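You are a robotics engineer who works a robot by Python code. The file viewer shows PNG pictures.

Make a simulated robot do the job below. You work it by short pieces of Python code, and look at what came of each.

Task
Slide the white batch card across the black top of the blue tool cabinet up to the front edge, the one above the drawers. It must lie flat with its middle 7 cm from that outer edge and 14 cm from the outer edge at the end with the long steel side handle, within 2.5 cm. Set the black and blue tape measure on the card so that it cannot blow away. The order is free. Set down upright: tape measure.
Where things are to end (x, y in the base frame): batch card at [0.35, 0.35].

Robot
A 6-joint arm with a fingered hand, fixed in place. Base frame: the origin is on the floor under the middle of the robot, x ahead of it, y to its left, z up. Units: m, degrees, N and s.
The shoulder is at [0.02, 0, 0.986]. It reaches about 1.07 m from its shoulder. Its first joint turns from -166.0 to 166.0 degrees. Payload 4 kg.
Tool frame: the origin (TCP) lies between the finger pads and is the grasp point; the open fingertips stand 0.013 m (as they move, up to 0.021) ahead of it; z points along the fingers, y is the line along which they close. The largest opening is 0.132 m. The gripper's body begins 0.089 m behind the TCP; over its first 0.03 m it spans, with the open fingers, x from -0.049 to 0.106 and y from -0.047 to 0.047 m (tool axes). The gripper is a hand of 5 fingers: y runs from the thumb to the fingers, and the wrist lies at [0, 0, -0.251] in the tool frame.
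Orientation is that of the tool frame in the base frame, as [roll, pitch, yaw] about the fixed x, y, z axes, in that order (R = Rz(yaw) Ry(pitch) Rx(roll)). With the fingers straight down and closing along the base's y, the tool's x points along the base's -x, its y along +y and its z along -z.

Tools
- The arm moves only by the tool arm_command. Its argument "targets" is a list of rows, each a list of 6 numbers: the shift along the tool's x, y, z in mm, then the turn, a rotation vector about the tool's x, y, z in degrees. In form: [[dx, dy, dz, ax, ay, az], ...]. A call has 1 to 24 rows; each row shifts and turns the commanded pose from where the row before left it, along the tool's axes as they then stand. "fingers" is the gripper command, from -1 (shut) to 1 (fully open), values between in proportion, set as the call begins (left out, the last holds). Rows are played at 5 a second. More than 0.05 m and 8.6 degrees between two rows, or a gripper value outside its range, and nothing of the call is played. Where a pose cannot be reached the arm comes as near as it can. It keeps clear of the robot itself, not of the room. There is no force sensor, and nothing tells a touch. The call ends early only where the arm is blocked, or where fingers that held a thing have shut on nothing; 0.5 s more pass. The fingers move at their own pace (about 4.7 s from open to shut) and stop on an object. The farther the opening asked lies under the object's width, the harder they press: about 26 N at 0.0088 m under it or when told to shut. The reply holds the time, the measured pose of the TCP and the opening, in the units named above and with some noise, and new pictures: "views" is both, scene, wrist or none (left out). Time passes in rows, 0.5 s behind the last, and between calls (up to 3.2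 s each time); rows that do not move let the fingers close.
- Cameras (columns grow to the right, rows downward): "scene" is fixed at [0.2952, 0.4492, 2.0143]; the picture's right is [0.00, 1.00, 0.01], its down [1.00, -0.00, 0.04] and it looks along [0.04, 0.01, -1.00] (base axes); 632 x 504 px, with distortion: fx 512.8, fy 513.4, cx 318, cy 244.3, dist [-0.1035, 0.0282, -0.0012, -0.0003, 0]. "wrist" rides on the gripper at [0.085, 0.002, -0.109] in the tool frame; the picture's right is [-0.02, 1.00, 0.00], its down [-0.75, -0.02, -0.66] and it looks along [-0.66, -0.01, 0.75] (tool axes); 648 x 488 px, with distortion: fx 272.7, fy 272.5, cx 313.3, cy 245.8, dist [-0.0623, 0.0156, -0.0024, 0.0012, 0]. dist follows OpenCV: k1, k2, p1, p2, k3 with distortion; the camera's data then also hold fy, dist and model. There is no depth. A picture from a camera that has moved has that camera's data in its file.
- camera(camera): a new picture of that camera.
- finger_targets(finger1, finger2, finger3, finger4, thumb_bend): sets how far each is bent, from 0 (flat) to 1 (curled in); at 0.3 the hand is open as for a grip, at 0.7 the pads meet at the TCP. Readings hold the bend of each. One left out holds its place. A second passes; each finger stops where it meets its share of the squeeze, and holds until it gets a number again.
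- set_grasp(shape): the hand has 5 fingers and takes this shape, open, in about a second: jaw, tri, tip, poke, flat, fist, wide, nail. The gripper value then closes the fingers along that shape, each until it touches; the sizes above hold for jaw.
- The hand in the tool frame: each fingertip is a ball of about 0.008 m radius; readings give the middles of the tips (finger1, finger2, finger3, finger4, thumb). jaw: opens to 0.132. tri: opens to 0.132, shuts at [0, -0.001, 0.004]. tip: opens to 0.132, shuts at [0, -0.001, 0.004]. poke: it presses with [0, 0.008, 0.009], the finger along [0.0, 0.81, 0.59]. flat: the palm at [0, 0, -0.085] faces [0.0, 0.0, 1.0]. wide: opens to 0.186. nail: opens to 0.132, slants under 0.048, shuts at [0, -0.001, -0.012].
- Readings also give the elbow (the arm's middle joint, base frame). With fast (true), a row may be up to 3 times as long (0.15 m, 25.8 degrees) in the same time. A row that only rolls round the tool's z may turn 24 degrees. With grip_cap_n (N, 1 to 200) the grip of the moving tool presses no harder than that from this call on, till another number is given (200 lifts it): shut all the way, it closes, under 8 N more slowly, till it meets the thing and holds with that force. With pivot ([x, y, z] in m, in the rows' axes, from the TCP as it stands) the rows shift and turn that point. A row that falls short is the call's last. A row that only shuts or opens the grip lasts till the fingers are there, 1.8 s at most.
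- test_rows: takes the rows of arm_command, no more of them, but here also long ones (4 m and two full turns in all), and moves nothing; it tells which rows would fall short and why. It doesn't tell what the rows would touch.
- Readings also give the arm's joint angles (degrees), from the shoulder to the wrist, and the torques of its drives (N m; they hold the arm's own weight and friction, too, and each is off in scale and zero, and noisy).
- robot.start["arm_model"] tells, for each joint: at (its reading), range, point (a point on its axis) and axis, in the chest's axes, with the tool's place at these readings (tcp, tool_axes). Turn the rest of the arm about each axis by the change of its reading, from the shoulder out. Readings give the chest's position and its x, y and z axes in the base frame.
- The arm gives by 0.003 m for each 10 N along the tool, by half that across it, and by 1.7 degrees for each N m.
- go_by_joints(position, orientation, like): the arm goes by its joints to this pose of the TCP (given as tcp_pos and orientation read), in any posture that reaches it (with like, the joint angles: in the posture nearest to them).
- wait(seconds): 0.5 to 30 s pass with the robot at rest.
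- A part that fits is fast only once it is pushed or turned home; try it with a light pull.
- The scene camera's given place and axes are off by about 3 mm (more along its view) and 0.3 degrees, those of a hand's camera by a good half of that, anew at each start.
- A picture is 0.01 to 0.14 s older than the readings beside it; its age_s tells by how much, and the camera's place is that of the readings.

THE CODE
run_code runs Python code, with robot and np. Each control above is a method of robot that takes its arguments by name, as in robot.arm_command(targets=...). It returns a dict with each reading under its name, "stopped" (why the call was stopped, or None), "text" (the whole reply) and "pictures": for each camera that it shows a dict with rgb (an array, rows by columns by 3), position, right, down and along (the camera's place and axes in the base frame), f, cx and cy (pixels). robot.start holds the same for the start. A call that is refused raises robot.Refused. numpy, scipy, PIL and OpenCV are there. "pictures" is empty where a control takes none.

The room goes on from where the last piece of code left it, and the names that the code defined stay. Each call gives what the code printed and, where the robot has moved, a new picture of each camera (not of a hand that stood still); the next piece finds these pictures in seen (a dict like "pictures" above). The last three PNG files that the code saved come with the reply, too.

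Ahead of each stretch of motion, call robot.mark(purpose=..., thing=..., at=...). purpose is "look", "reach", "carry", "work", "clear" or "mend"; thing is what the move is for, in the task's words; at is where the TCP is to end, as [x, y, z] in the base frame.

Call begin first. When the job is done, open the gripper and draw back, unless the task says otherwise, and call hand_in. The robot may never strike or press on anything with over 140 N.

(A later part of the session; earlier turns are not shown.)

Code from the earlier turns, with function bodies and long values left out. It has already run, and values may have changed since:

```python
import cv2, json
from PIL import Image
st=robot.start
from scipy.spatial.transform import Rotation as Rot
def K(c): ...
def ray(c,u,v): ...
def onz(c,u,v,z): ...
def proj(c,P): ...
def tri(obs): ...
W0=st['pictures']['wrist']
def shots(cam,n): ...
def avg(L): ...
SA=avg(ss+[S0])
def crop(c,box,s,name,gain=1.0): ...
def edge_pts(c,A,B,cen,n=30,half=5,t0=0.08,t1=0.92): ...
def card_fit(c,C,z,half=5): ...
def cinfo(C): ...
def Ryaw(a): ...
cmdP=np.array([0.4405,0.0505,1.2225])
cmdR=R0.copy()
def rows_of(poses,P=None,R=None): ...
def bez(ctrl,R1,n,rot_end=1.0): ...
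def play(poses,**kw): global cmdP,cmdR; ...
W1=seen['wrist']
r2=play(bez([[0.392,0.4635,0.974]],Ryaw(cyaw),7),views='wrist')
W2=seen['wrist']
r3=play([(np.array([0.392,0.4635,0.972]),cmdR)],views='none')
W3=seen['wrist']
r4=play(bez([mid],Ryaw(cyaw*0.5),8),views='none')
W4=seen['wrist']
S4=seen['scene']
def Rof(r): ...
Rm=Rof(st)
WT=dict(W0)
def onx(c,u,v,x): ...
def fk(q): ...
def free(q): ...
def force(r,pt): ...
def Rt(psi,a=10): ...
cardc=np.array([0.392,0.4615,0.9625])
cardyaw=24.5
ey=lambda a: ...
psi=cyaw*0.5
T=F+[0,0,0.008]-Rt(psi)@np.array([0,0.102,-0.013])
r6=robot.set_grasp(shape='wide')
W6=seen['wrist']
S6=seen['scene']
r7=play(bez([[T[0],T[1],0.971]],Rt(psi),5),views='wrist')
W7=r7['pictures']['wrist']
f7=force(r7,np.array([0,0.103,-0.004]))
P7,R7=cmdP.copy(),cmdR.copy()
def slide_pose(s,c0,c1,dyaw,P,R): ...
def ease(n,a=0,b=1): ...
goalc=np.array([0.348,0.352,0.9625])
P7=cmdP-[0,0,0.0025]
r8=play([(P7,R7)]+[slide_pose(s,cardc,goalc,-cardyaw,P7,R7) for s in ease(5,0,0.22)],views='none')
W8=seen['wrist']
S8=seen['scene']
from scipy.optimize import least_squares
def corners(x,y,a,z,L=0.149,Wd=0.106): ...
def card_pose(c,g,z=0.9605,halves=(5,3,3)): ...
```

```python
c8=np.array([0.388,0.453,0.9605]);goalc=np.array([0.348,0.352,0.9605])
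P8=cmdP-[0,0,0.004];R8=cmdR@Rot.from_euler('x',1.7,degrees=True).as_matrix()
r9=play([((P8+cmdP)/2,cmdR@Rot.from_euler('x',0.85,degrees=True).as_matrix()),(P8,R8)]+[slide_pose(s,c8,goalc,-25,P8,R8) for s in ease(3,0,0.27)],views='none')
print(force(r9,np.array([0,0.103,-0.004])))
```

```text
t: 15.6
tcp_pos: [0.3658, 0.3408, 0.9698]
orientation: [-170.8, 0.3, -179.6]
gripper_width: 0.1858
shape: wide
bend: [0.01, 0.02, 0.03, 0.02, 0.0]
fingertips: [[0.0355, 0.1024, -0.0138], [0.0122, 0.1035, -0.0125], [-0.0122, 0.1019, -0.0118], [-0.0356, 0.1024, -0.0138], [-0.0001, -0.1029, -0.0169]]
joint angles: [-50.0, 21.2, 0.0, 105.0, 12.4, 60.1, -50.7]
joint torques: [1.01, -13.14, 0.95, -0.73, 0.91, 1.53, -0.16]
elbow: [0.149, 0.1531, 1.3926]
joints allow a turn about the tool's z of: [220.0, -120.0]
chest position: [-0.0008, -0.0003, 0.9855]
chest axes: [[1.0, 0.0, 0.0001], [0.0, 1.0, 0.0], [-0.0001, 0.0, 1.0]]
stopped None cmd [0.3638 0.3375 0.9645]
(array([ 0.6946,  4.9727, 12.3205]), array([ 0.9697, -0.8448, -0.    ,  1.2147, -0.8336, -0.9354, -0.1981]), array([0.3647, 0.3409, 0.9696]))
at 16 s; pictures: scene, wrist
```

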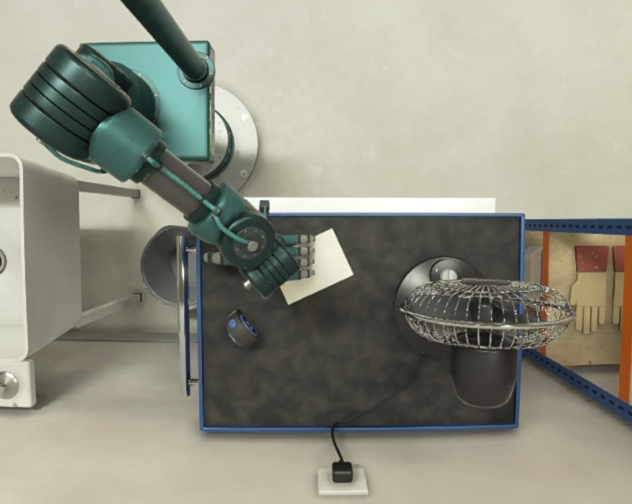

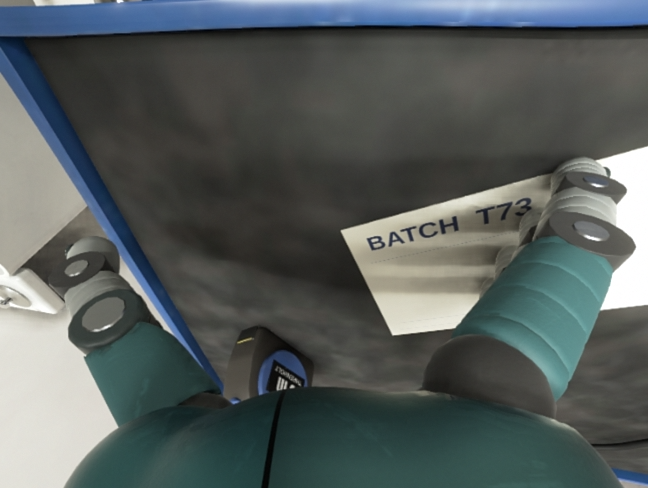

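```python
W9=seen['wrist'];S9=seen['scene']
print(card_pose(S9,(0.384,0.446,25)),card_pose(S8,(0.386,0.452,26)))
crop(W9,(480,130,648,300),7,'w1.png')
crop(S9,(200,200,380,320),7,'s1.png')
print('wide joints',onx(WT,591,231,0.046),onx(WT,594,181,0.045))
def tool_cam(c):
    d=dict(WT);d['rgb']=c['rgb'];return d
# card plane in tool frame by size, and tip heights
for n,c,r,g in (('2',W2,r2,(0.393,0.463,25)),('3',W3,r3,(0.393,0.463,25)),('4',W4,r4,(0.3935,0.460,24.5)),('6',W6,r6,(0.392,0.46,24.5)),('7',W7,r7,(0.392,0.46,24.5)),('8',W8,r8,(0.389,0.451,25)),('9',W9,r9,(0.386,0.444,25))):
    g=np.array([*g,0.963])
    for h in (9,4,3):
        C=corners(*g,L=.148,Wd=.105);pts=[]
        for i in range(4):
            for p in edge_pts(c,C[i],C[(i+1)%4],C.mean(0),n=40,half=h,t0=0.04,t1=0.96): pts.append((i,ray(c,*p)))
        def res(g):
            C=corners(*g,L=.148,Wd=.105)-c['position'];N=[np.cross(C[i],C[(i+1)%4]) for i in range(4)]
            return [272*d@N[i]/np.linalg.norm(N[i]) for i,d in pts]
        o=least_squares(res,g,loss='cauchy',f_scale=2 if h>3 else .5,x_scale=[.001,.001,1,.001]);g=o.x
    tips=np.array(r['tcp_pos'])+np.array(r['fingertips'])@Rof(r).T
    print(n,g,np.bincount([i for i,_ in pts]),round(np.median(np.abs(o.fun)),2),'tip bottoms',tips[:,2]-[.008,.008,.008,.008,.01])
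```

```text
(array([ 0.3846,  0.4462, 24.7831]), 133, 0.18857007982939905) (array([ 0.3874,  0.4539, 24.9638]), 116, 0.015607724004567834)
wide joints [ 0.046   0.0664 -0.061 ] [ 0.045   0.0887 -0.0351]
2 [ 0.3927  0.4626 25.0143  0.9639] [40  6 33 22] 0.08 tip bottoms [0.9621 0.9618 0.9616 0.962  0.9624]
3 [ 0.3929  0.4608 24.9231  0.9637] [40  6 33 22] 0.07 tip bottoms [0.9622 0.9619 0.9611 0.9619 0.9619]
4 [ 0.3922  0.4595 24.4594  0.9641] [29  9 24 40] 0.07 tip bottoms [0.9621 0.9619 0.961  0.9619 0.9614]
6 [ 0.3906  0.4593 24.3927  0.9644] [40 14 31 40] 0.06 tip bottoms [0.9911 0.9909 0.9911 0.9907 1.0272]
7 [ 0.3896  0.4586 24.4665  0.9638] [37  7 25 40] 0.08 tip bottoms [0.9609 0.9593 0.9611 0.9598 0.9967]
8 [ 0.3869  0.4502 25.0026  0.9627] [36 17 20 40] 0.07 tip bottoms [0.9597 0.9589 0.9599 0.9585 0.993 ]
9 [ 0.386   0.4427 24.7848  0.9639] [28  0 18 40] 0.05 tip bottoms [0.9589 0.9575 0.9572 0.9592 0.9929]
at 16 s; pictures: w1.png, s1.png
```

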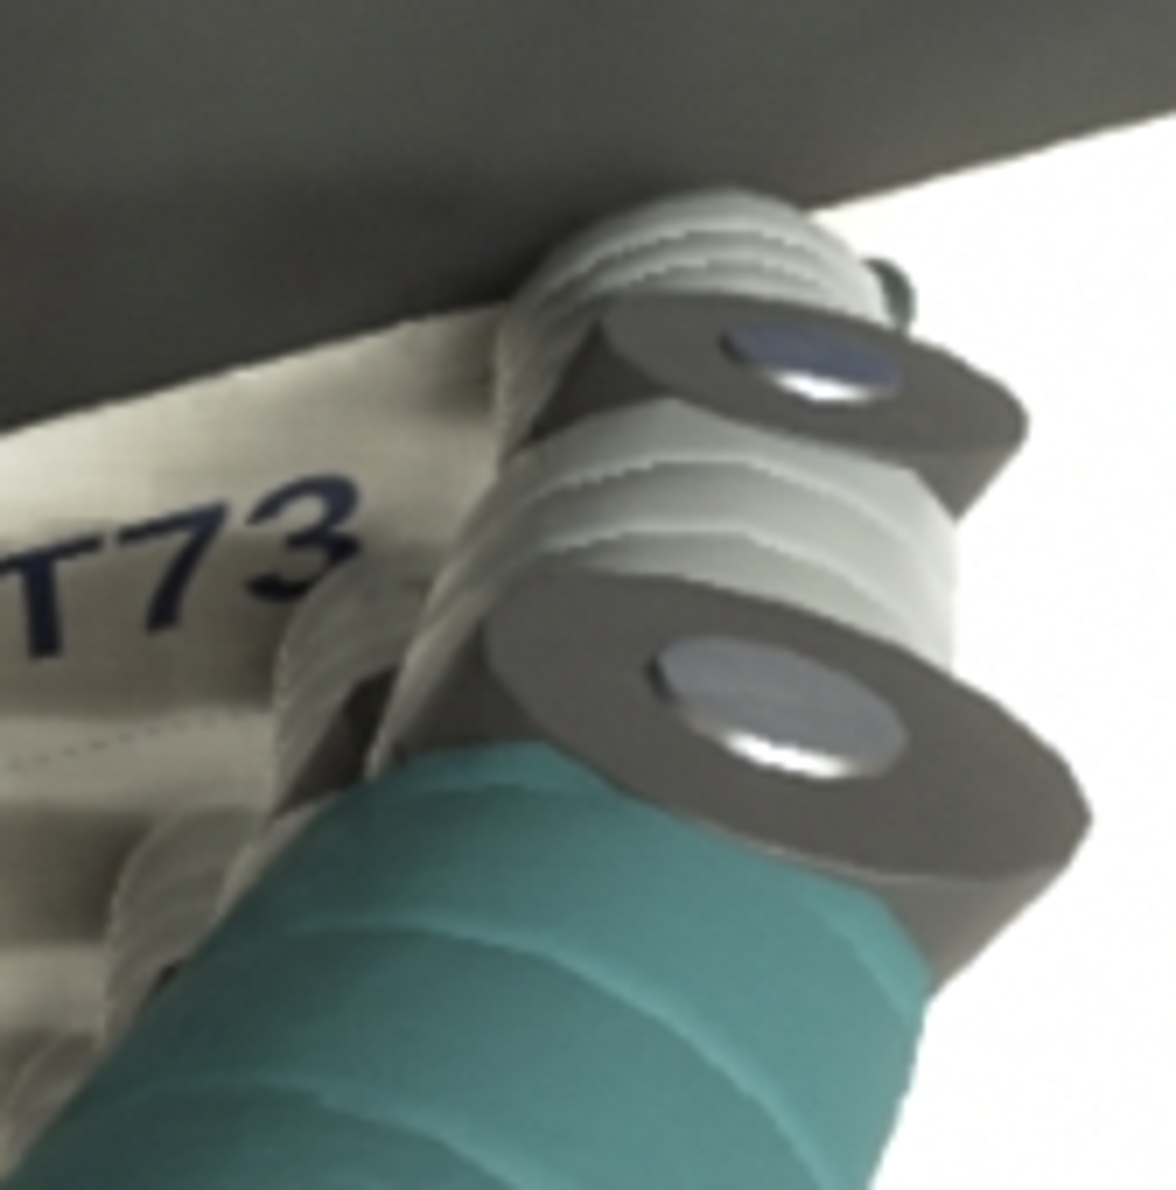

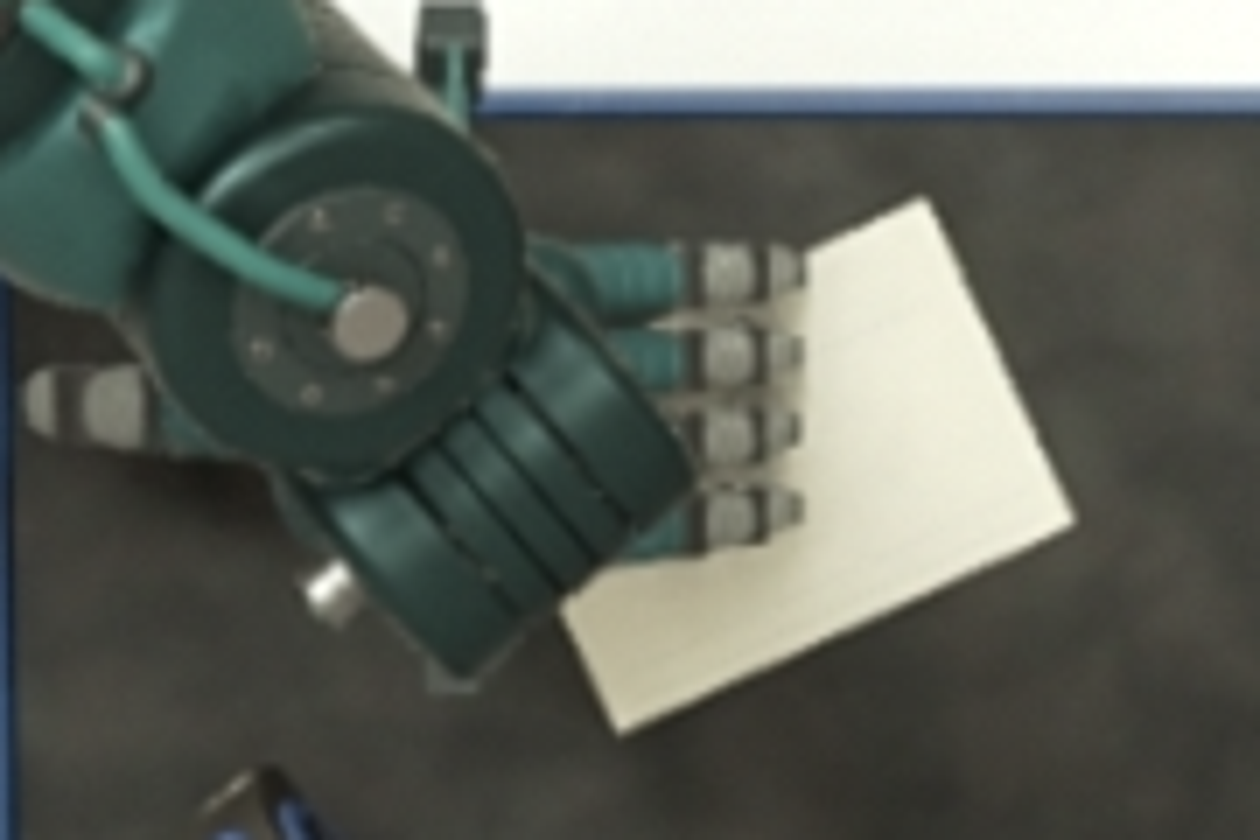

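```python
Mt=np.stack([WT['right'],WT['down'],WT['along']],1)
off=Rm.T@(W0['position']-np.array(st['tcp_pos']));print(off)
def tcp_from(c):
    R=np.stack([c['right'],c['down'],c['along']],1)@np.linalg.inv(Mt)
    return c['position']-R@off,Rot.from_matrix(R).as_euler('xyz',degrees=True)
for n,c,r in (('2',W2,r2),('3',W3,r3),('4',W4,r4),('7',W7,r7),('8',W8,r8),('9',W9,r9)): print(n,tcp_from(c),r['tcp_pos'],r['orientation'],c['age_s'])
ws,r=shots('wrist',3);ss,_=shots('scene',2)
print(r.keys())
for c in ws: print(tcp_from(c))
print(card_pose(avg(ss),(0.384,0.446,25)))
a=np.abs(ws[-1]['rgb'].astype(float)-W9['rgb']).mean(2)
Image.fromarray(np.clip(a*4,0,255).astype(np.uint8)).save('d.png')
crop(avg(ws),(330,215,400,285),14,'w1.png')
crop(W1,(160,85,230,155),14,'w2.png')
```

```text
[ 0.0878  0.0016 -0.1111]
2 (array([0.3938, 0.4657, 0.9738]), array([-179.9535,   -0.2144, -155.1172])) [0.3918, 0.4632, 0.9748] [-179.9, -0.1, -155.1] 0.044
3 (array([0.3946, 0.4639, 0.9732]), array([ 179.8479,   -0.1646, -155.0878])) [0.393, 0.4645, 0.9746] [179.8, -0.2, -155.1] 0.019
4 (array([0.3753, 0.4148, 0.9734]), array([ 179.6961,    0.0444, -167.4713])) [0.3725, 0.4128, 0.9743] [179.6, 0.0, -167.5] 0.047
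7 (array([0.4025, 0.3884, 0.9716]), array([-170.1724,   -0.015 , -167.5653])) [0.4006, 0.3883, 0.9727] [-170.3, 0.0, -167.6] 0.037
8 (array([0.3858, 0.3641, 0.9691]), array([-170.8359,   -0.1613, -173.0942])) [0.3844, 0.3641, 0.9702] [-171.0, -0.1, -173.0] 0.033
9 (array([0.3681, 0.3403, 0.9693]), array([-170.8267,    0.3157, -179.7183])) [0.3658, 0.3408, 0.9698] [-170.8, 0.3, -179.6] 0.029
dict_keys(['stopped', 'text', 'taken', 'pictures'])
(array([0.3681, 0.3403, 0.9693]), array([-170.8267,    0.3157, -179.7183]))
(array([0.3681, 0.3403, 0.9693]), array([-170.8267,    0.3157, -179.7183]))
(array([0.3681, 0.3403, 0.9693]), array([-170.8267,    0.3157, -179.7183]))
(array([ 0.3846,  0.4462, 24.7741]), 133, 0.19089293234008514)
at 16 s; pictures: d.png, w1.png, w2.png
```

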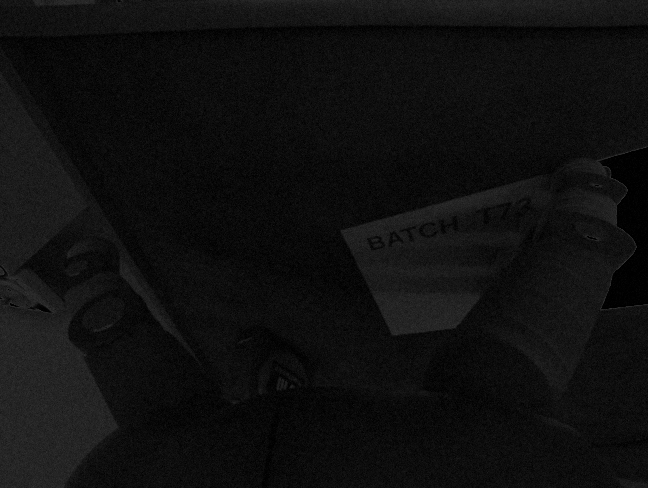

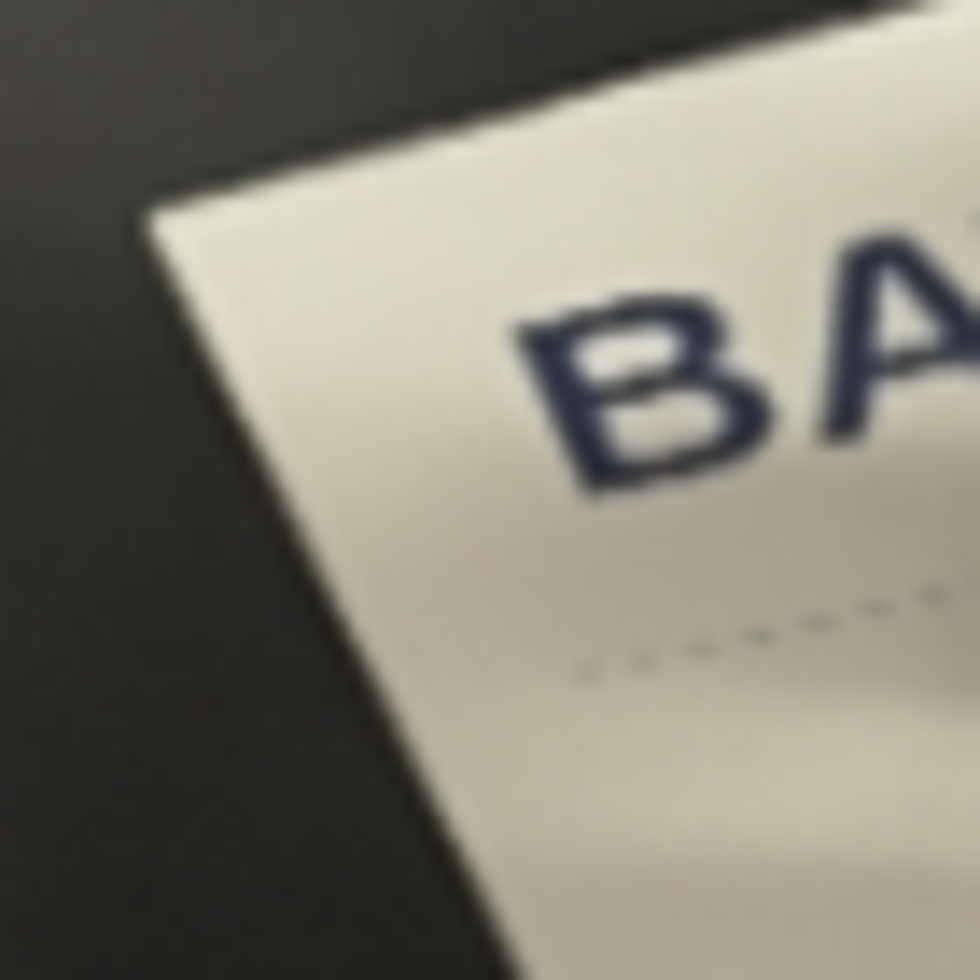

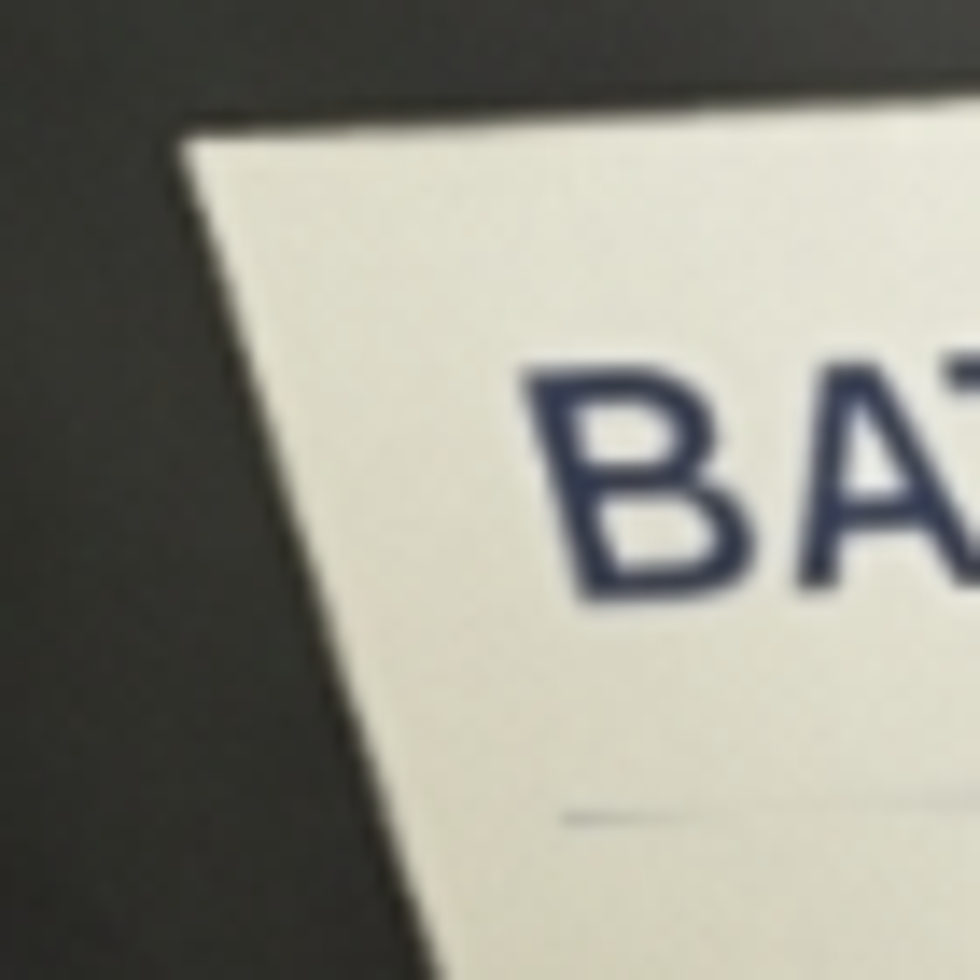

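```python
print([c['age_s'] for c in ws])
r10=robot.wait(seconds=0.5);print(r10['text']);print(force(r10,np.array([0,0.103,-0.004])))
ws2,_=shots('wrist',1);ss2,_=shots('scene',2)
print(card_pose(avg(ss2),(0.384,0.446,25)))
g0=cv2.cvtColor(ws[-1]['rgb'],cv2.COLOR_RGB2GRAY);g1=cv2.cvtColor(ws2[-1]['rgb'],cv2.COLOR_RGB2GRAY)
p=np.array([[341,230],[392,335],[420,235],[500,213],[285,378],[24,38],[596,181],[590,231]],np.float32)
print(cv2.calcOpticalFlowPyrLK(g0,g1,p,None)[0]-p)
```

```text
[0.029, 0.029, 0.029]
t: 16.2
tcp_pos: [0.3645, 0.3409, 0.9711]
orientation: [-171.1, 0.3, -179.7]
gripper_width: 0.184
shape: wide
bend: [0.02, 0.04, 0.05, 0.05, 0.0]
fingertips: [[0.0345, 0.1015, -0.0134], [0.0123, 0.0998, -0.0119], [-0.0116, 0.0991, -0.011], [-0.0349, 0.1001, -0.0106], [-0.0001, -0.1029, -0.0169]]
joint angles: [-49.9, 21.0, 0.0, 105.2, 12.1, 59.9, -50.5]
joint torques: [1.08, -13.0, 1.11, -0.15, 1.07, 1.62, -0.13]
elbow: [0.1494, 0.1565, 1.3916]
chest position: [-0.0008, -0.0003, 0.9855]
chest axes: [[1.0, 0.0, 0.0001], [0.0, 1.0, 0.0], [-0.0001, 0.0, 1.0]]
(array([ 0.6301,  5.5826, 12.8491]), array([ 1.8052,  0.0038, -0.    ,  0.2432, -1.2201, -0.4897, -0.6921]), array([0.3644, 0.3406, 0.97  ]))
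(array([ 0.3846,  0.4459, 24.7201]), 133, 0.19683245892445841)
[[-0.2279 -0.347 ]
 [-0.4119 -0.6582]
 [-0.3929 -0.3233]
 [-0.9063 -0.1753]
 [ 0.3893 -0.2258]
 [ 1.1537  0.8845]
 [-2.9628 -0.5676]
 [ 1.1282  0.4653]]
at 16 s; pictures: scene, wrist
```

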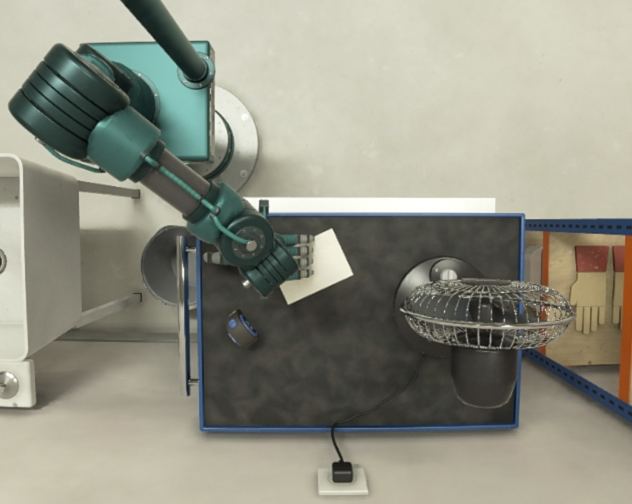

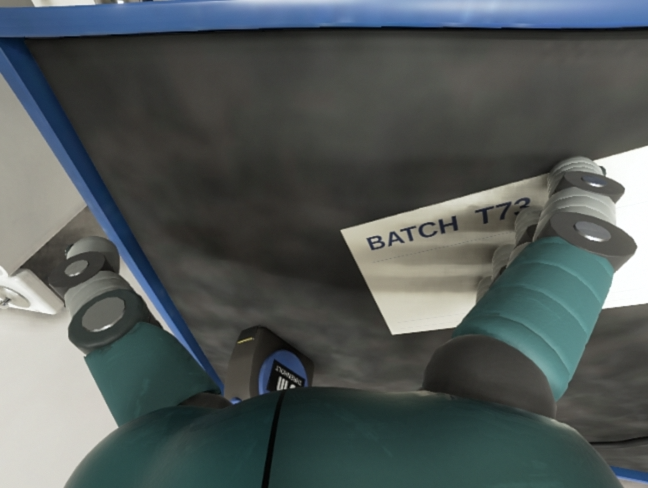

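```python
from scipy.optimize import minimize
def R2(a): a=np.radians(a);return np.array([[np.cos(a),-np.sin(a)],[np.sin(a),np.cos(a)]])
def hand_for(card,gam,gap=0.0,yf=0.074,yt=-0.076,re=0.0035):
    # TCP xy and yaw so that finger 1 touches the short edge and the thumb the long edge
    f=R2(gam)@[-0.035,yf];t=R2(gam)@[0,yt]
    o=np.array([0.053+re+0.0005+gap-t[0],0.0745+re+gap-f[1]])
    return np.array(card[:2])+R2(card[2])@o,card[2]+gam,o+f,o+t
def simulate(card,hs,sup):
    q=np.array(card,float);mb=0
    for p,yaw in hs:
        f=R2(-q[2])@(p+R2(yaw)@[-0.035,0.074]-q[:2]);t=R2(-q[2])@(p+R2(yaw)@[0,-0.076]-q[:2])
        pf=(0.078-f[1])*1000;pt=(0.057-t[0])*1000;mb=min(mb,t[1])
        if pf<=0 and pt<=0: continue
        cost=lambda v:np.mean(np.sqrt((v[0]-v[2]*sup[:,1]*10)**2+(v[1]+v[2]*sup[:,0]*10)**2+1e-8))
        o=minimize(cost,[-max(pt,0),-max(pf,0),0],constraints=[{'type':'ineq','fun':lambda v:-(v[1]+v[2]*10*f[0])-pf},{'type':'ineq','fun':lambda v:-(v[0]-v[2]*10*t[1])-pt}],method='SLSQP')
        q[:2]+=R2(q[2])@o.x[:2]/1000;q[2]+=np.degrees(o.x[2]*10/1000)
    return q,mb
supC=np.array([[sx*.0525,sy*.074] for sx in(-1,1) for sy in(-1,1)])
supU=np.array([[sx*.0525,sy*.074] for sx in np.linspace(-.83,.83,6) for sy in np.linspace(-.83,.83,6)])
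q0=np.array([0.3853,0.4445,24.7]);q1=np.array([0.348,0.352,0.0])
for g0_,g1_ in ((14,14),(18,14),(18,12),(20,14),(16,16)):
    hs=[hand_for(q0+(q1-q0)*s,g0_+(g1_-g0_)*s)[:2] for s in np.linspace(0,1,80)]
    print(g0_,g1_,simulate(q0,hs,supC),simulate(q0,hs,supU))
print(hand_for(q0,18,0.007),hand_for(q1,13))
```

```text
14 14 (array([0.3471, 0.3522, 0.8866]), np.float64(-0.06152599569114533)) (array([ 0.3503,  0.3513, -2.333 ]), np.float64(-0.06025371848389018))
18 14 (array([0.3463, 0.3523, 1.6668]), np.float64(-0.06246085735964721)) (array([ 0.3497,  0.3515, -1.725 ]), np.float64(-0.058337463601627136))
18 12 (array([0.3471, 0.3521, 0.8357]), np.float64(-0.06381329487507205)) (array([ 0.3509,  0.3514, -2.7937]), np.float64(-0.059560346047704646))
20 14 (array([0.3458, 0.3523, 2.0644]), np.float64(-0.06292782235510865)) (array([ 0.3494,  0.3516, -1.4119]), np.float64(-0.05875762060806146))
16 16 (array([0.3458, 0.3525, 2.1293]), np.float64(-0.06058765388846223)) (array([ 0.3489,  0.3517, -0.9389]), np.float64(-0.05771861057122931))
(array([0.4115, 0.4845]), np.float64(42.7), array([-0.0156,  0.085 ]), array([ 0.064 , -0.0468])) (array([0.3879, 0.3658]), np.float64(13.0), array([-0.0108,  0.078 ]), array([ 0.057 , -0.0603]))
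at 16 s; pictures: none, as the robot has not moved
```

```python
def Rp(psi,p=-1.5): return Ryaw(psi)@Rot.from_euler('y',p,degrees=True).as_matrix()
print((Rp(0)@[0.035,0,0])[2])
h0=hand_for(q0,16,0.007);h1=hand_for(q1,14)
robot.mark(purpose="mend",thing="white batch card",at=[float(h0[0][0]),float(h0[0][1]),0.973])
pth=[(cmdP+[0.001,0.003,0.012],cmdR.copy())]
sP=cmdP.copy();cmdP=pth[0][0]
pth+=bez([cmdP+[0,0.01,0.04],[h0[0][0]-0.005,h0[0][1]-0.015,1.02],[*h0[0],0.983]],Rp(h0[1]),9)
cmdP=sP
print(np.round(rows_of(pth),1))
r11=play(pth,fingers=0.42,views='none')
```

```text
-0.0009161931907755604
[[ -1.    0.5 -12.4   0.    0.    0. ]
 [ -0.6   1.9  -8.3  -0.6  -0.3  -2. ]
 [ -3.8   9.  -12.4  -1.1  -0.5  -3.7]
 [ -8.3  16.5 -11.4  -1.5  -0.7  -5.1]
 [-12.8  20.7  -8.   -1.8  -0.8  -6. ]
 [-16.3  21.2  -3.5  -1.9  -0.9  -6.3]
 [-17.6  18.6   1.4  -1.8  -0.8  -6. ]
 [-15.8  13.7   6.   -1.5  -0.7  -5.1]
 [-10.5   7.8   8.8  -1.1  -0.5  -3.7]
 [ -3.9   2.6   7.2  -0.6  -0.3  -2. ]]
t: 18.7
tcp_pos: [0.4142, 0.4851, 0.9824]
orientation: [180.0, 1.5, -139.2]
gripper_width: 0.1314
shape: wide
bend: [0.3, 0.3, 0.3, 0.3, 0.3]
fingertips: [[0.0349, 0.0741, 0.005], [0.0121, 0.0747, 0.0058], [-0.0121, 0.0736, 0.0051], [-0.0354, 0.0749, 0.0043], [-0.0006, -0.076, 0.0031]]
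joint angles: [-51.0, 32.3, 0.0, 82.6, 0.5, 63.6, -80.3]
joint torques: [-0.19, -26.41, 1.22, -8.03, 0.02, -0.08, -0.12]
elbow: [0.1953, 0.2151, 1.3459]
joints allow a turn about the tool's z of: [250.0, -90.0]
chest position: [-0.0007, -0.0003, 0.9855]
chest axes: [[1.0, 0.0, 0.0], [0.0, 1.0, 0.0], [0.0, 0.0, 1.0]]
stopped None cmd [0.4146 0.4839 0.983 ]
at 19 s; pictures: scene, wrist
```

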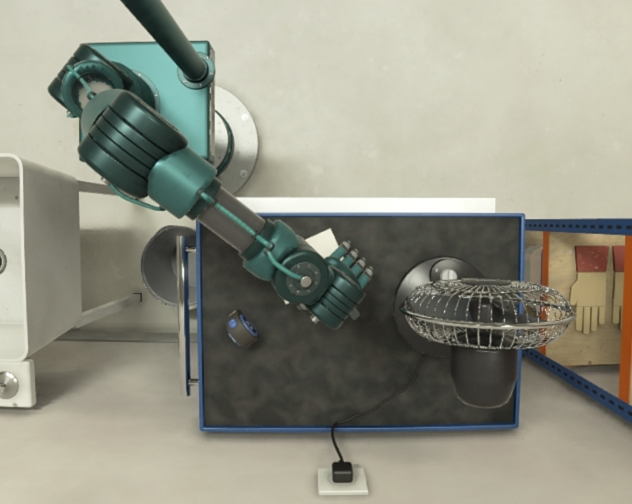

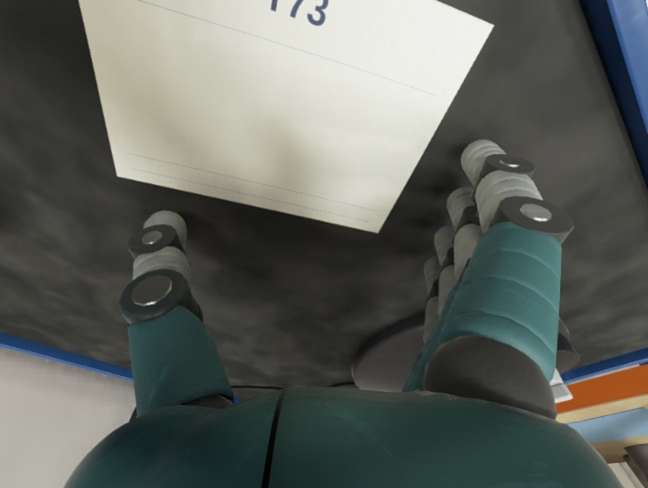

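```python
W11=seen['wrist']
ZW=0.963
qw=card_pose(W11,q0,ZW,(9,5,3,3));print(qw)
def tips_in_card(r,q):
    t=np.array(r['tcp_pos'])+np.array(r['fingertips'])@Rof(r).T
    return (t[[0,4],:2]-q[:2])@R2(q[2])
print(tips_in_card(r11,qw[0]))
ZP=0.968
def push_pose(s):
    p,yaw,_,_=hand_for(q0+(q1-q0)*s,16-2*s);return np.array([*p,ZP]),Rp(yaw)
tc=tips_in_card(r11,qw[0])
if tc[0,1]>0.08 and tc[1,0]>0.059:
    robot.mark(purpose="work",thing="white batch card",at=[float(h1[0][0]),float(h1[0][1]),0.972])
    pth=[(np.array([*h0[0],z]),cmdR.copy()) for z in (0.977,0.972,ZP)]
    a=push_pose(0)
    pth+=[(pth[2][0]+(a[0]-pth[2][0])*t,a[1]) for t in (0.45,1)]+[push_pose(s) for s in np.linspace(0,0.3,7)[1:]]
    r12=play(pth,views='wrist')
    print(force(r12,np.array([0.015,0,0.013])))
    qw=card_pose(r12['pictures']['wrist'],q0+(q1-q0)*0.25,ZW,(14,9,5,3,3));print(qw,q0+(q1-q0)*0.3);print(tips_in_card(r12,qw[0]))
```

```text
(array([ 0.5572,  0.0564, 24.2852]), 35, 0.005927491868812362)
[[-0.0084  0.5107]
 [ 0.0682  0.3769]]
t: 21.3
tcp_pos: [0.405, 0.4425, 0.9727]
orientation: [179.9, 1.5, -147.2]
gripper_width: 0.1326
shape: wide
bend: [0.3, 0.3, 0.31, 0.3, 0.3]
fingertips: [[0.0349, 0.0741, 0.005], [0.0121, 0.0747, 0.0058], [-0.0123, 0.0733, 0.0047], [-0.0354, 0.0749, 0.0043], [-0.0006, -0.076, 0.0031]]
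joint angles: [-49.3, 28.2, 0.0, 91.8, 0.6, 58.4, -74.1]
joint torques: [0.48, -18.8, 1.09, -4.03, 0.03, 0.4, -0.27]
elbow: [0.1805, 0.1905, 1.3677]
joints allow a turn about the tool's z of: [240.0, -90.0]
chest position: [-0.0008, -0.0003, 0.9855]
chest axes: [[1.0, 0.0, 0.0001], [0.0, 1.0, 0.0001], [-0.0001, -0.0001, 1.0]]
stopped None cmd [0.4045 0.4429 0.968 ]
(array([0.4958, 1.6425, 8.7575]), array([-1.4235, -1.0074, -0.    ,  1.149 ,  1.8988, -0.5901,  3.2598]), array([0.4045, 0.4437, 0.9724]))
(array([ 0.377 ,  0.4168, 13.7724]), 152, 0.06788151944646728) [ 0.3741  0.4168 17.29  ]
[[-0.0237  0.077 ]
 [ 0.0588 -0.0533]]
at 21 s; pictures: scene, wrist
```

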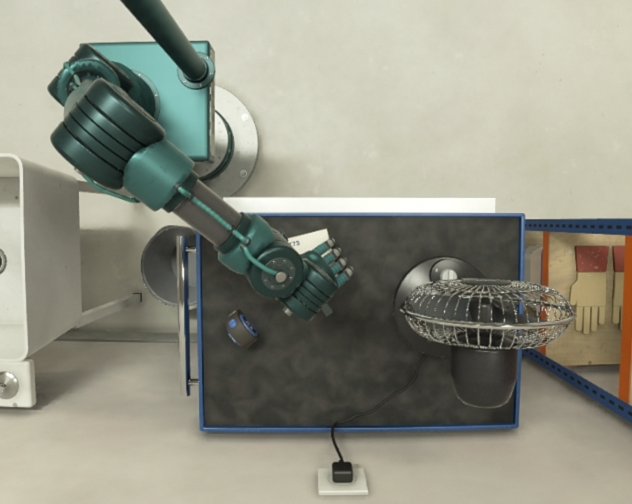

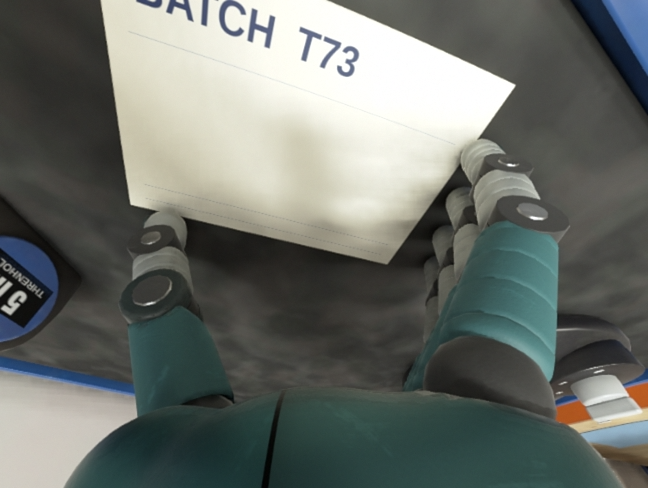

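```python
W12=seen['wrist']
r13=play([push_pose(s) for s in np.r_[np.linspace(0.3,0.975,14)[1:],1.0]],views='wrist')
print(force(r13,np.array([0.015,0,0.013])))
qw=card_pose(r13['pictures']['wrist'],q1,ZW,(14,9,5,3,3));print(qw);print(tips_in_card(r13,qw[0]))
```

```text
t: 24.5
tcp_pos: [0.3862, 0.3669, 0.9727]
orientation: [179.7, 1.4, -166.1]
gripper_width: 0.1317
shape: wide
bend: [0.3, 0.3, 0.3, 0.3, 0.25]
fingertips: [[0.035, 0.073, 0.0043], [0.0121, 0.0747, 0.0058], [-0.0122, 0.0737, 0.0054], [-0.0354, 0.0749, 0.0043], [-0.0004, -0.0768, 0.0033]]
joint angles: [-45.4, 20.7, 0.0, 104.6, 0.9, 53.4, -59.1]
joint torques: [-0.18, -16.37, 1.26, -4.26, 0.54, 0.69, -0.2]
elbow: [0.1585, 0.1404, 1.3973]
joints allow a turn about the tool's z of: [230.0, -110.0]
chest position: [-0.0007, -0.0003, 0.9855]
chest axes: [[1.0, 0.0, 0.0001], [0.0, 1.0, 0.0], [-0.0001, 0.0, 1.0]]
stopped None cmd [0.3866 0.3667 0.968 ]
(array([0.7702, 2.6005, 6.3845]), array([ 3.0872, -1.9725, -0.    ,  2.1407, -2.5928, -1.3067,  1.4921]), array([0.3871, 0.3671, 0.9719]))
(array([ 0.3516,  0.3513, -4.6961]), 147, 0.21665654677929716)
[[-0.0232  0.0765]
 [ 0.0581 -0.0542]]
at 24 s; pictures: scene, wrist
```

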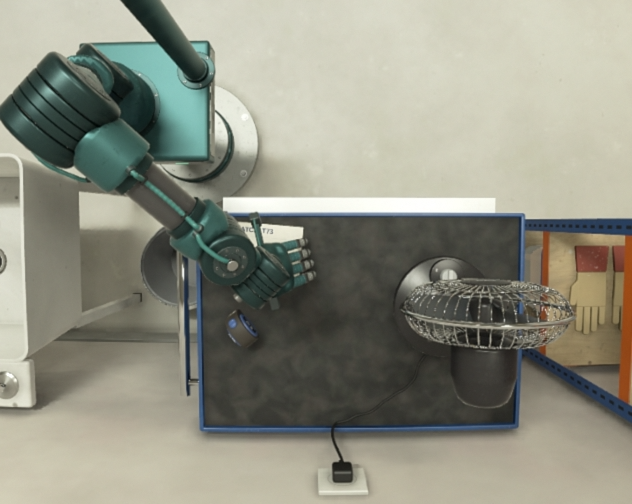

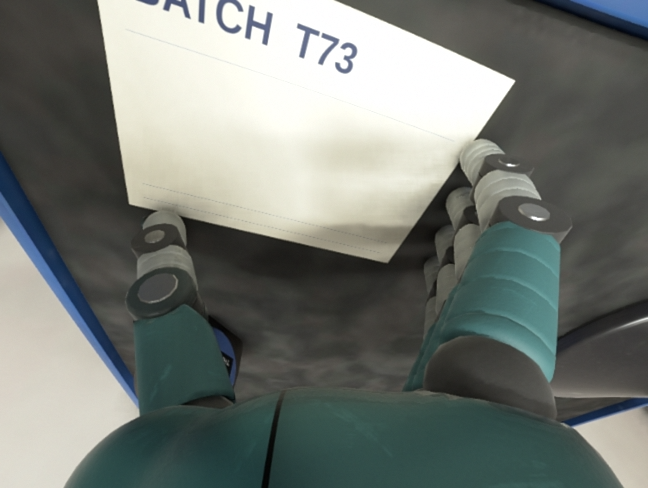

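```python
W13=seen['wrist'];S13=seen['scene']
crop(W6,(140,225,260,345),9,'w1.png',1.6)
crop(W8,(165,290,285,410),9,'w2.png',1.6)
crop(W9,(210,310,330,410),9,'w3.png',1.6)
```

```text
at 24 s; pictures: w1.png, w2.png, w3.png
```

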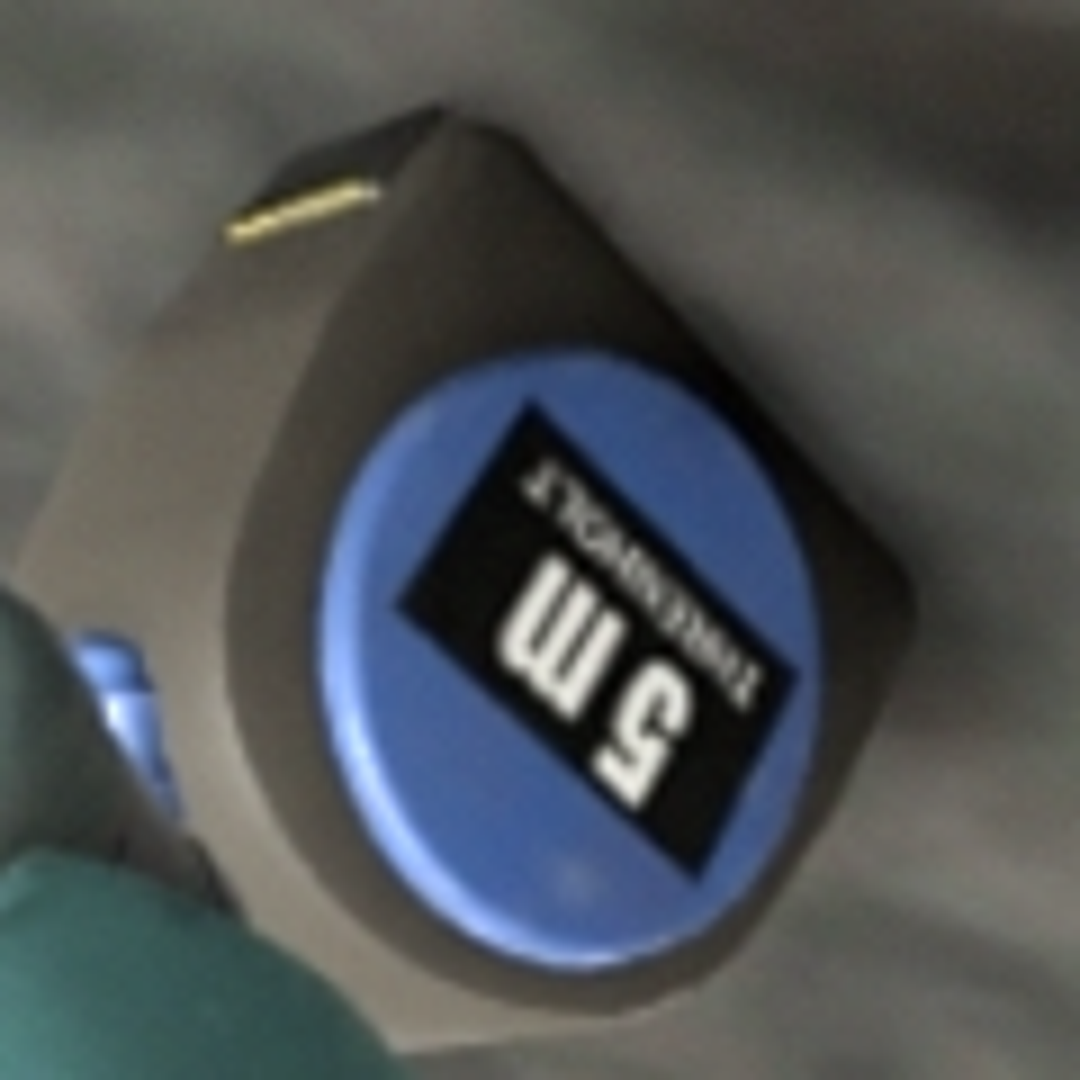

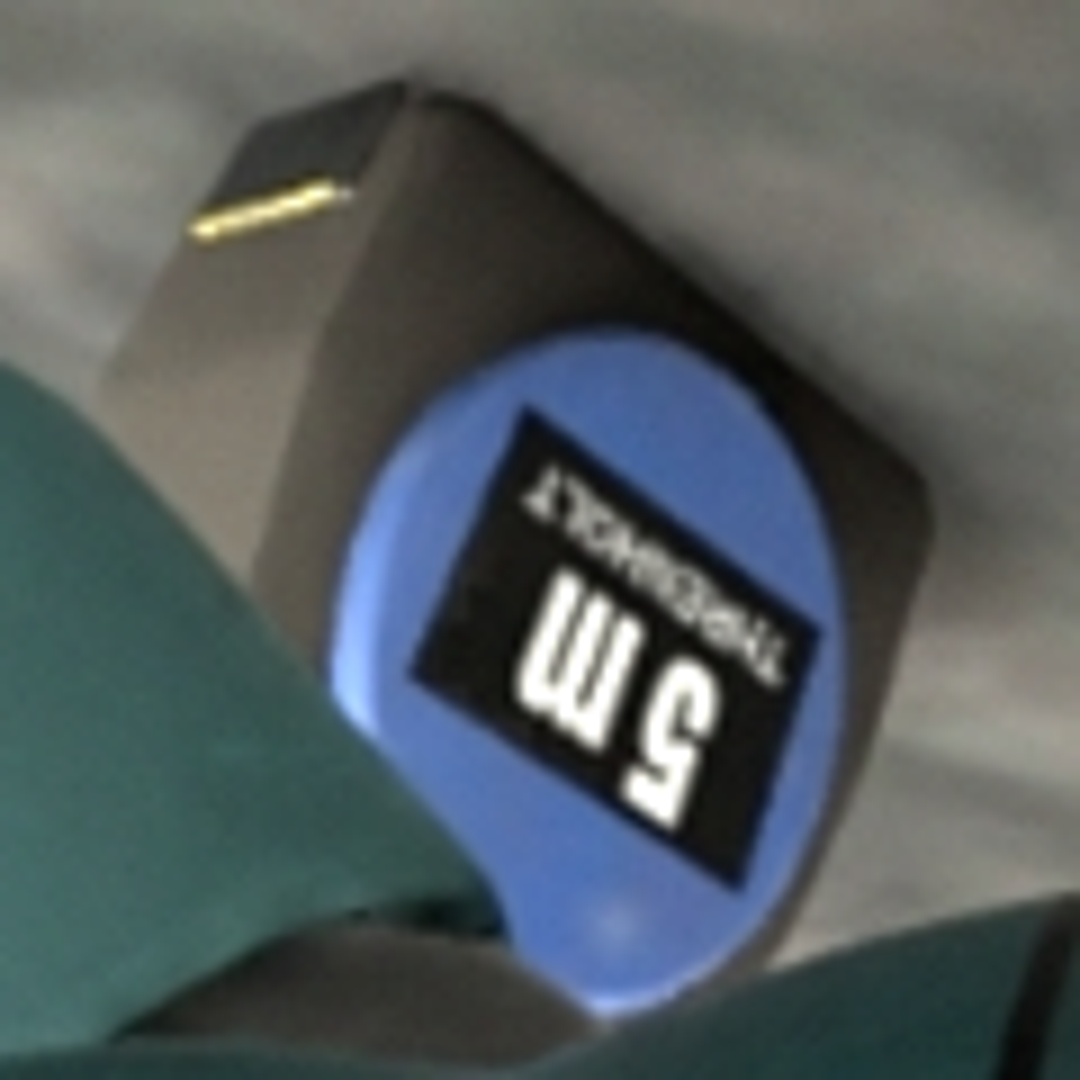

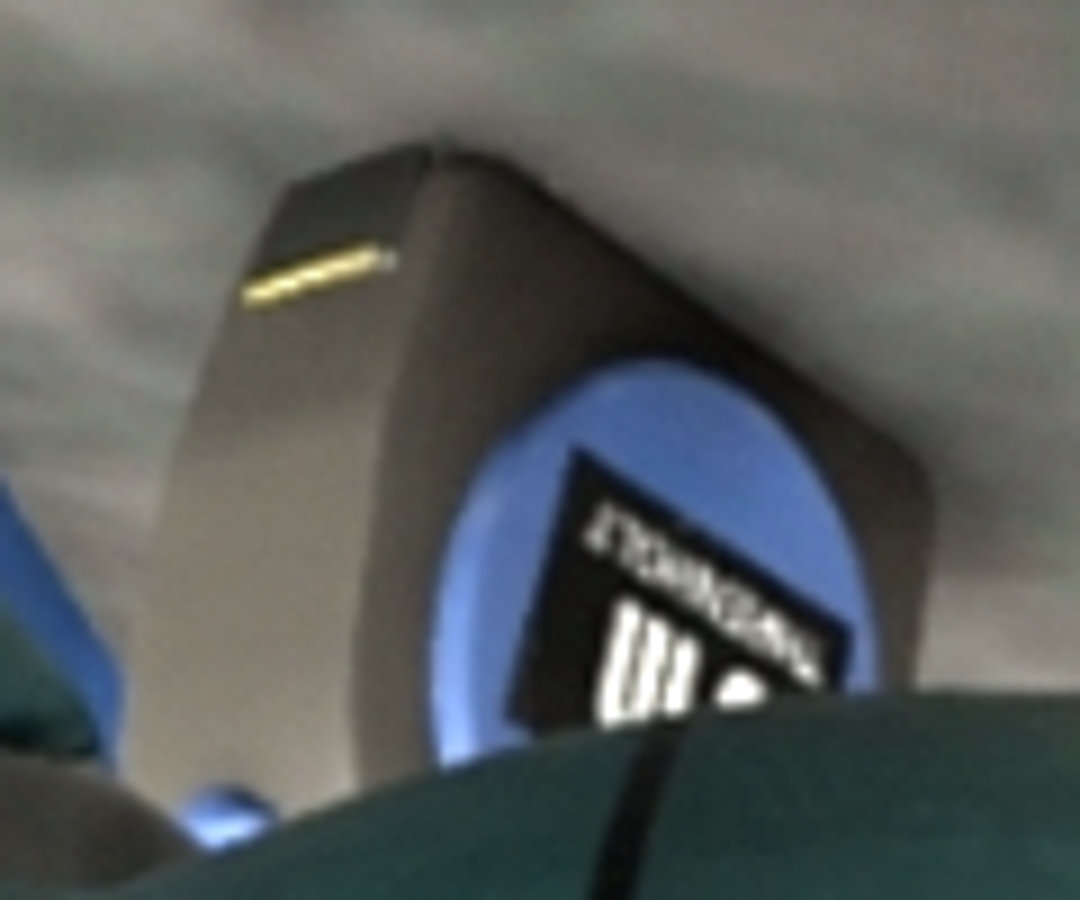

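```python
def px(p,o,s): return np.array(p)/s+o-.5
obs=[(W1,[px(p,[0,170],7) for p in [(368,383),(653,657),(524,817),(187,540)]]),
(W6,[px(p,[140,225],9) for p in [(531,395),(800,675),(699,883),(393,607)]]),
(W8,[px(p,[165,290],9) for p in [(524,402),(824,628),(742,897),(408,674)]]),
(W9,[px(p,[210,310],9) for p in [(575,443),(855,630)]])]
def labc(g):
    e=np.array([np.cos(np.radians(g[3])),np.sin(np.radians(g[3])),0]);u=np.array([0,0,1.])
    return np.array([g[:3]+a*e*g[4]/2+b*u*g[5]/2 for a,b in((-1,-1),(1,-1),(1,1),(-1,1))])
o=least_squares(lambda g:np.concatenate([(proj(c,labc(g))[:len(p)]-p).ravel() for c,p in obs]),[0.497,0.323,1.0,35,0.04,0.02]);print(o.x,np.abs(o.fun).mean())
ty=o.x[3];lc3=o.x[:3]
bl=tri([(W1,*px((140,208),[0,170],7)),(W6,*px((300,210),[140,225],9)),(W8,*px((268,210),[165,290],9)),(W9,*px((315,276),[210,310],9))]);print('blade',bl)
rb=tri([(W1,*px((790,595),[0,170],7)),(W6,*px((912,585),[140,225],9)),(W8,*px((928,485),[165,290],9)),(W9,*px((928,470),[210,310],9))]);print('rear',rb)
for n,P in(('blade',bl[0]),('rear',rb[0]),('button',np.array([0.49,0.2945,1.026]))): print(n,(P[:2]-lc3[:2])@R2(ty),P[2])
for n,p,z in (('clip',(310,605),1.018),('discR',(490,430),1.024),('blade',(315,255),0.972),('back',(600,670),0.985)):
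    P=onz(SA,*px(p,[210,295],14),z);print(n,P,(P[:2]-lc3[:2])@R2(ty))
a=onz(SA,*px((425,272),[210,295],14),1.0);b=onz(SA,*px((660,578),[210,295],14),1.0);print(np.degrees(np.arctan2(*(b-a)[1::-1])),np.linalg.norm(b-a))
```

```text
[ 0.501   0.32    0.9967 37.7451  0.0391  0.0233] 0.6947212904193564
blade (array([0.4808, 0.2821, 0.9756]), [array([ 0.83, -0.5 ]), array([-0.14, -0.15]), array([0.06, 1.81]), array([-0.53, -1.04])])
rear (array([0.5247, 0.3358, 0.9651]), [array([ 1.11, -0.05]), array([-0.15, -0.85]), array([-0.27,  1.44]), array([-0.45, -0.37])])
blade [-0.0391 -0.0176] 0.9756176412391401
rear [ 0.0284 -0.002 ] 0.9651208097135939
button [-0.0243 -0.0134] 1.026
clip [0.5209 0.2926 1.018 ] [-0.0011 -0.0339]
discR [0.4947 0.319  1.024 ] [-0.0056  0.0031]
blade [0.4793 0.2867 0.972 ] [-0.0375 -0.013 ]
back [0.5378 0.3295 0.985 ] [ 0.035 -0.015]
36.903678584505236 0.055229107272325176
at 24 s; pictures: none, as the robot has not moved
```

```python
tape=np.array([0.511,0.3055]);ty=37.5
robot.mark(purpose="reach",thing="black and blue tape measure",at=[0.511,0.3055,1.0])
pth=bez([cmdP+[0.002,0.004,0.09],[0.42,0.355,1.10],[*tape,1.068]],Ryaw(ty),11)
for p,R in pth: print(p,p+R@[0,-0.076,0.013],p+R@[-0.035,0.074,0.013])
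r14=play(pth,views='none')
```

```text
[0.3869 0.367  0.9762] [0.4067 0.2936 0.9632] [0.402  0.4476 0.9641]
[0.3878 0.3673 0.9907] [0.4097 0.2945 0.9777] [0.4007 0.4482 0.9785]
[0.3905 0.3669 1.0105] [0.4151 0.295  0.9976] [0.4003 0.4483 0.9982]
[0.3966 0.3648 1.034 ] [0.4245 0.294  1.021 ] [0.4026 0.4465 1.0215]
[0.4092 0.3592 1.0571] [0.4406 0.2899 1.0442] [0.4109 0.4411 1.0445]
[0.4296 0.349  1.073 ] [0.4645 0.2815 1.0601] [0.4269 0.4309 1.0603]
[0.4529 0.3368 1.0785] [0.4913 0.2711 1.0656] [0.446  0.4184 1.0657]
[0.4744 0.3253 1.0774] [0.5157 0.2615 1.0645] [0.4637 0.4065 1.0646]
[0.4917 0.316  1.0739] [0.5354 0.2537 1.0609] [0.4779 0.3967 1.061 ]
[0.5041 0.3093 1.0703] [0.5494 0.2483 1.0573] [0.4881 0.3895 1.0573]
[0.511  0.3055 1.068 ] [0.5573 0.2452 1.055 ] [0.4937 0.3855 1.055 ]
t: 27.3
tcp_pos: [0.5094, 0.3069, 1.0693]
orientation: [-179.9, -0.2, -142.8]
gripper_width: 0.1319
shape: wide
bend: [0.3, 0.3, 0.3, 0.3, 0.3]
fingertips: [[0.0351, 0.0744, 0.0057], [0.012, 0.075, 0.0063], [-0.0122, 0.0737, 0.0054], [-0.0354, 0.0749, 0.0043], [-0.0001, -0.0757, 0.0034]]
joint angles: [-32.1, 24.4, 0.0, 82.0, 0.6, 73.8, -95.7]
joint torques: [-1.08, -23.03, 0.71, -7.86, 0.11, -0.04, -0.16]
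elbow: [0.2097, 0.1197, 1.382]
joints allow a turn about the tool's z of: [260.0, -70.0]
chest position: [-0.0007, -0.0003, 0.9855]
chest axes: [[1.0, 0.0, 0.0], [0.0, 1.0, 0.0], [0.0, 0.0, 1.0]]
stopped None cmd [0.511  0.3055 1.068 ]
at 27 s; pictures: scene, wrist
```

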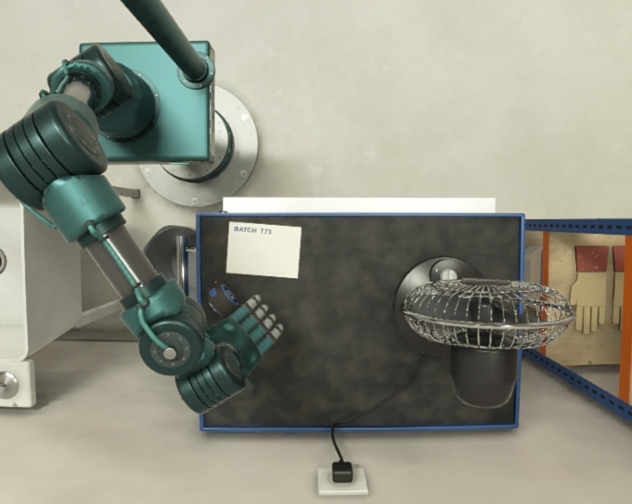

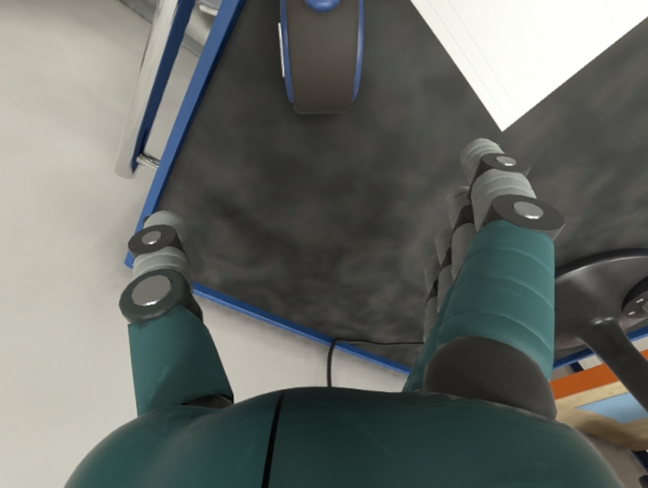

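```python
W14=seen['wrist'];S14=seen['scene']
ss,_=shots('scene',4);ws,_=shots('wrist',3)
S14a=avg(ss);W14a=avg(ws)
print(card_pose(S14a,(0.35,0.353,-4.7)))
crop(S14a,(190,265,270,345),12,'s1.png',1.8)
crop(W14a,(250,0,400,130),8,'w1.png',1.5)
crop(S13,(190,265,290,365),10,'s2.png',1.8)
print(W14a['position'])
```

```text
(array([ 0.3502,  0.3505, -4.4334]), 200, 0.20439747107942768)
[0.4424 0.2557 1.1792]
at 27 s; pictures: s1.png, w1.png, s2.png
```

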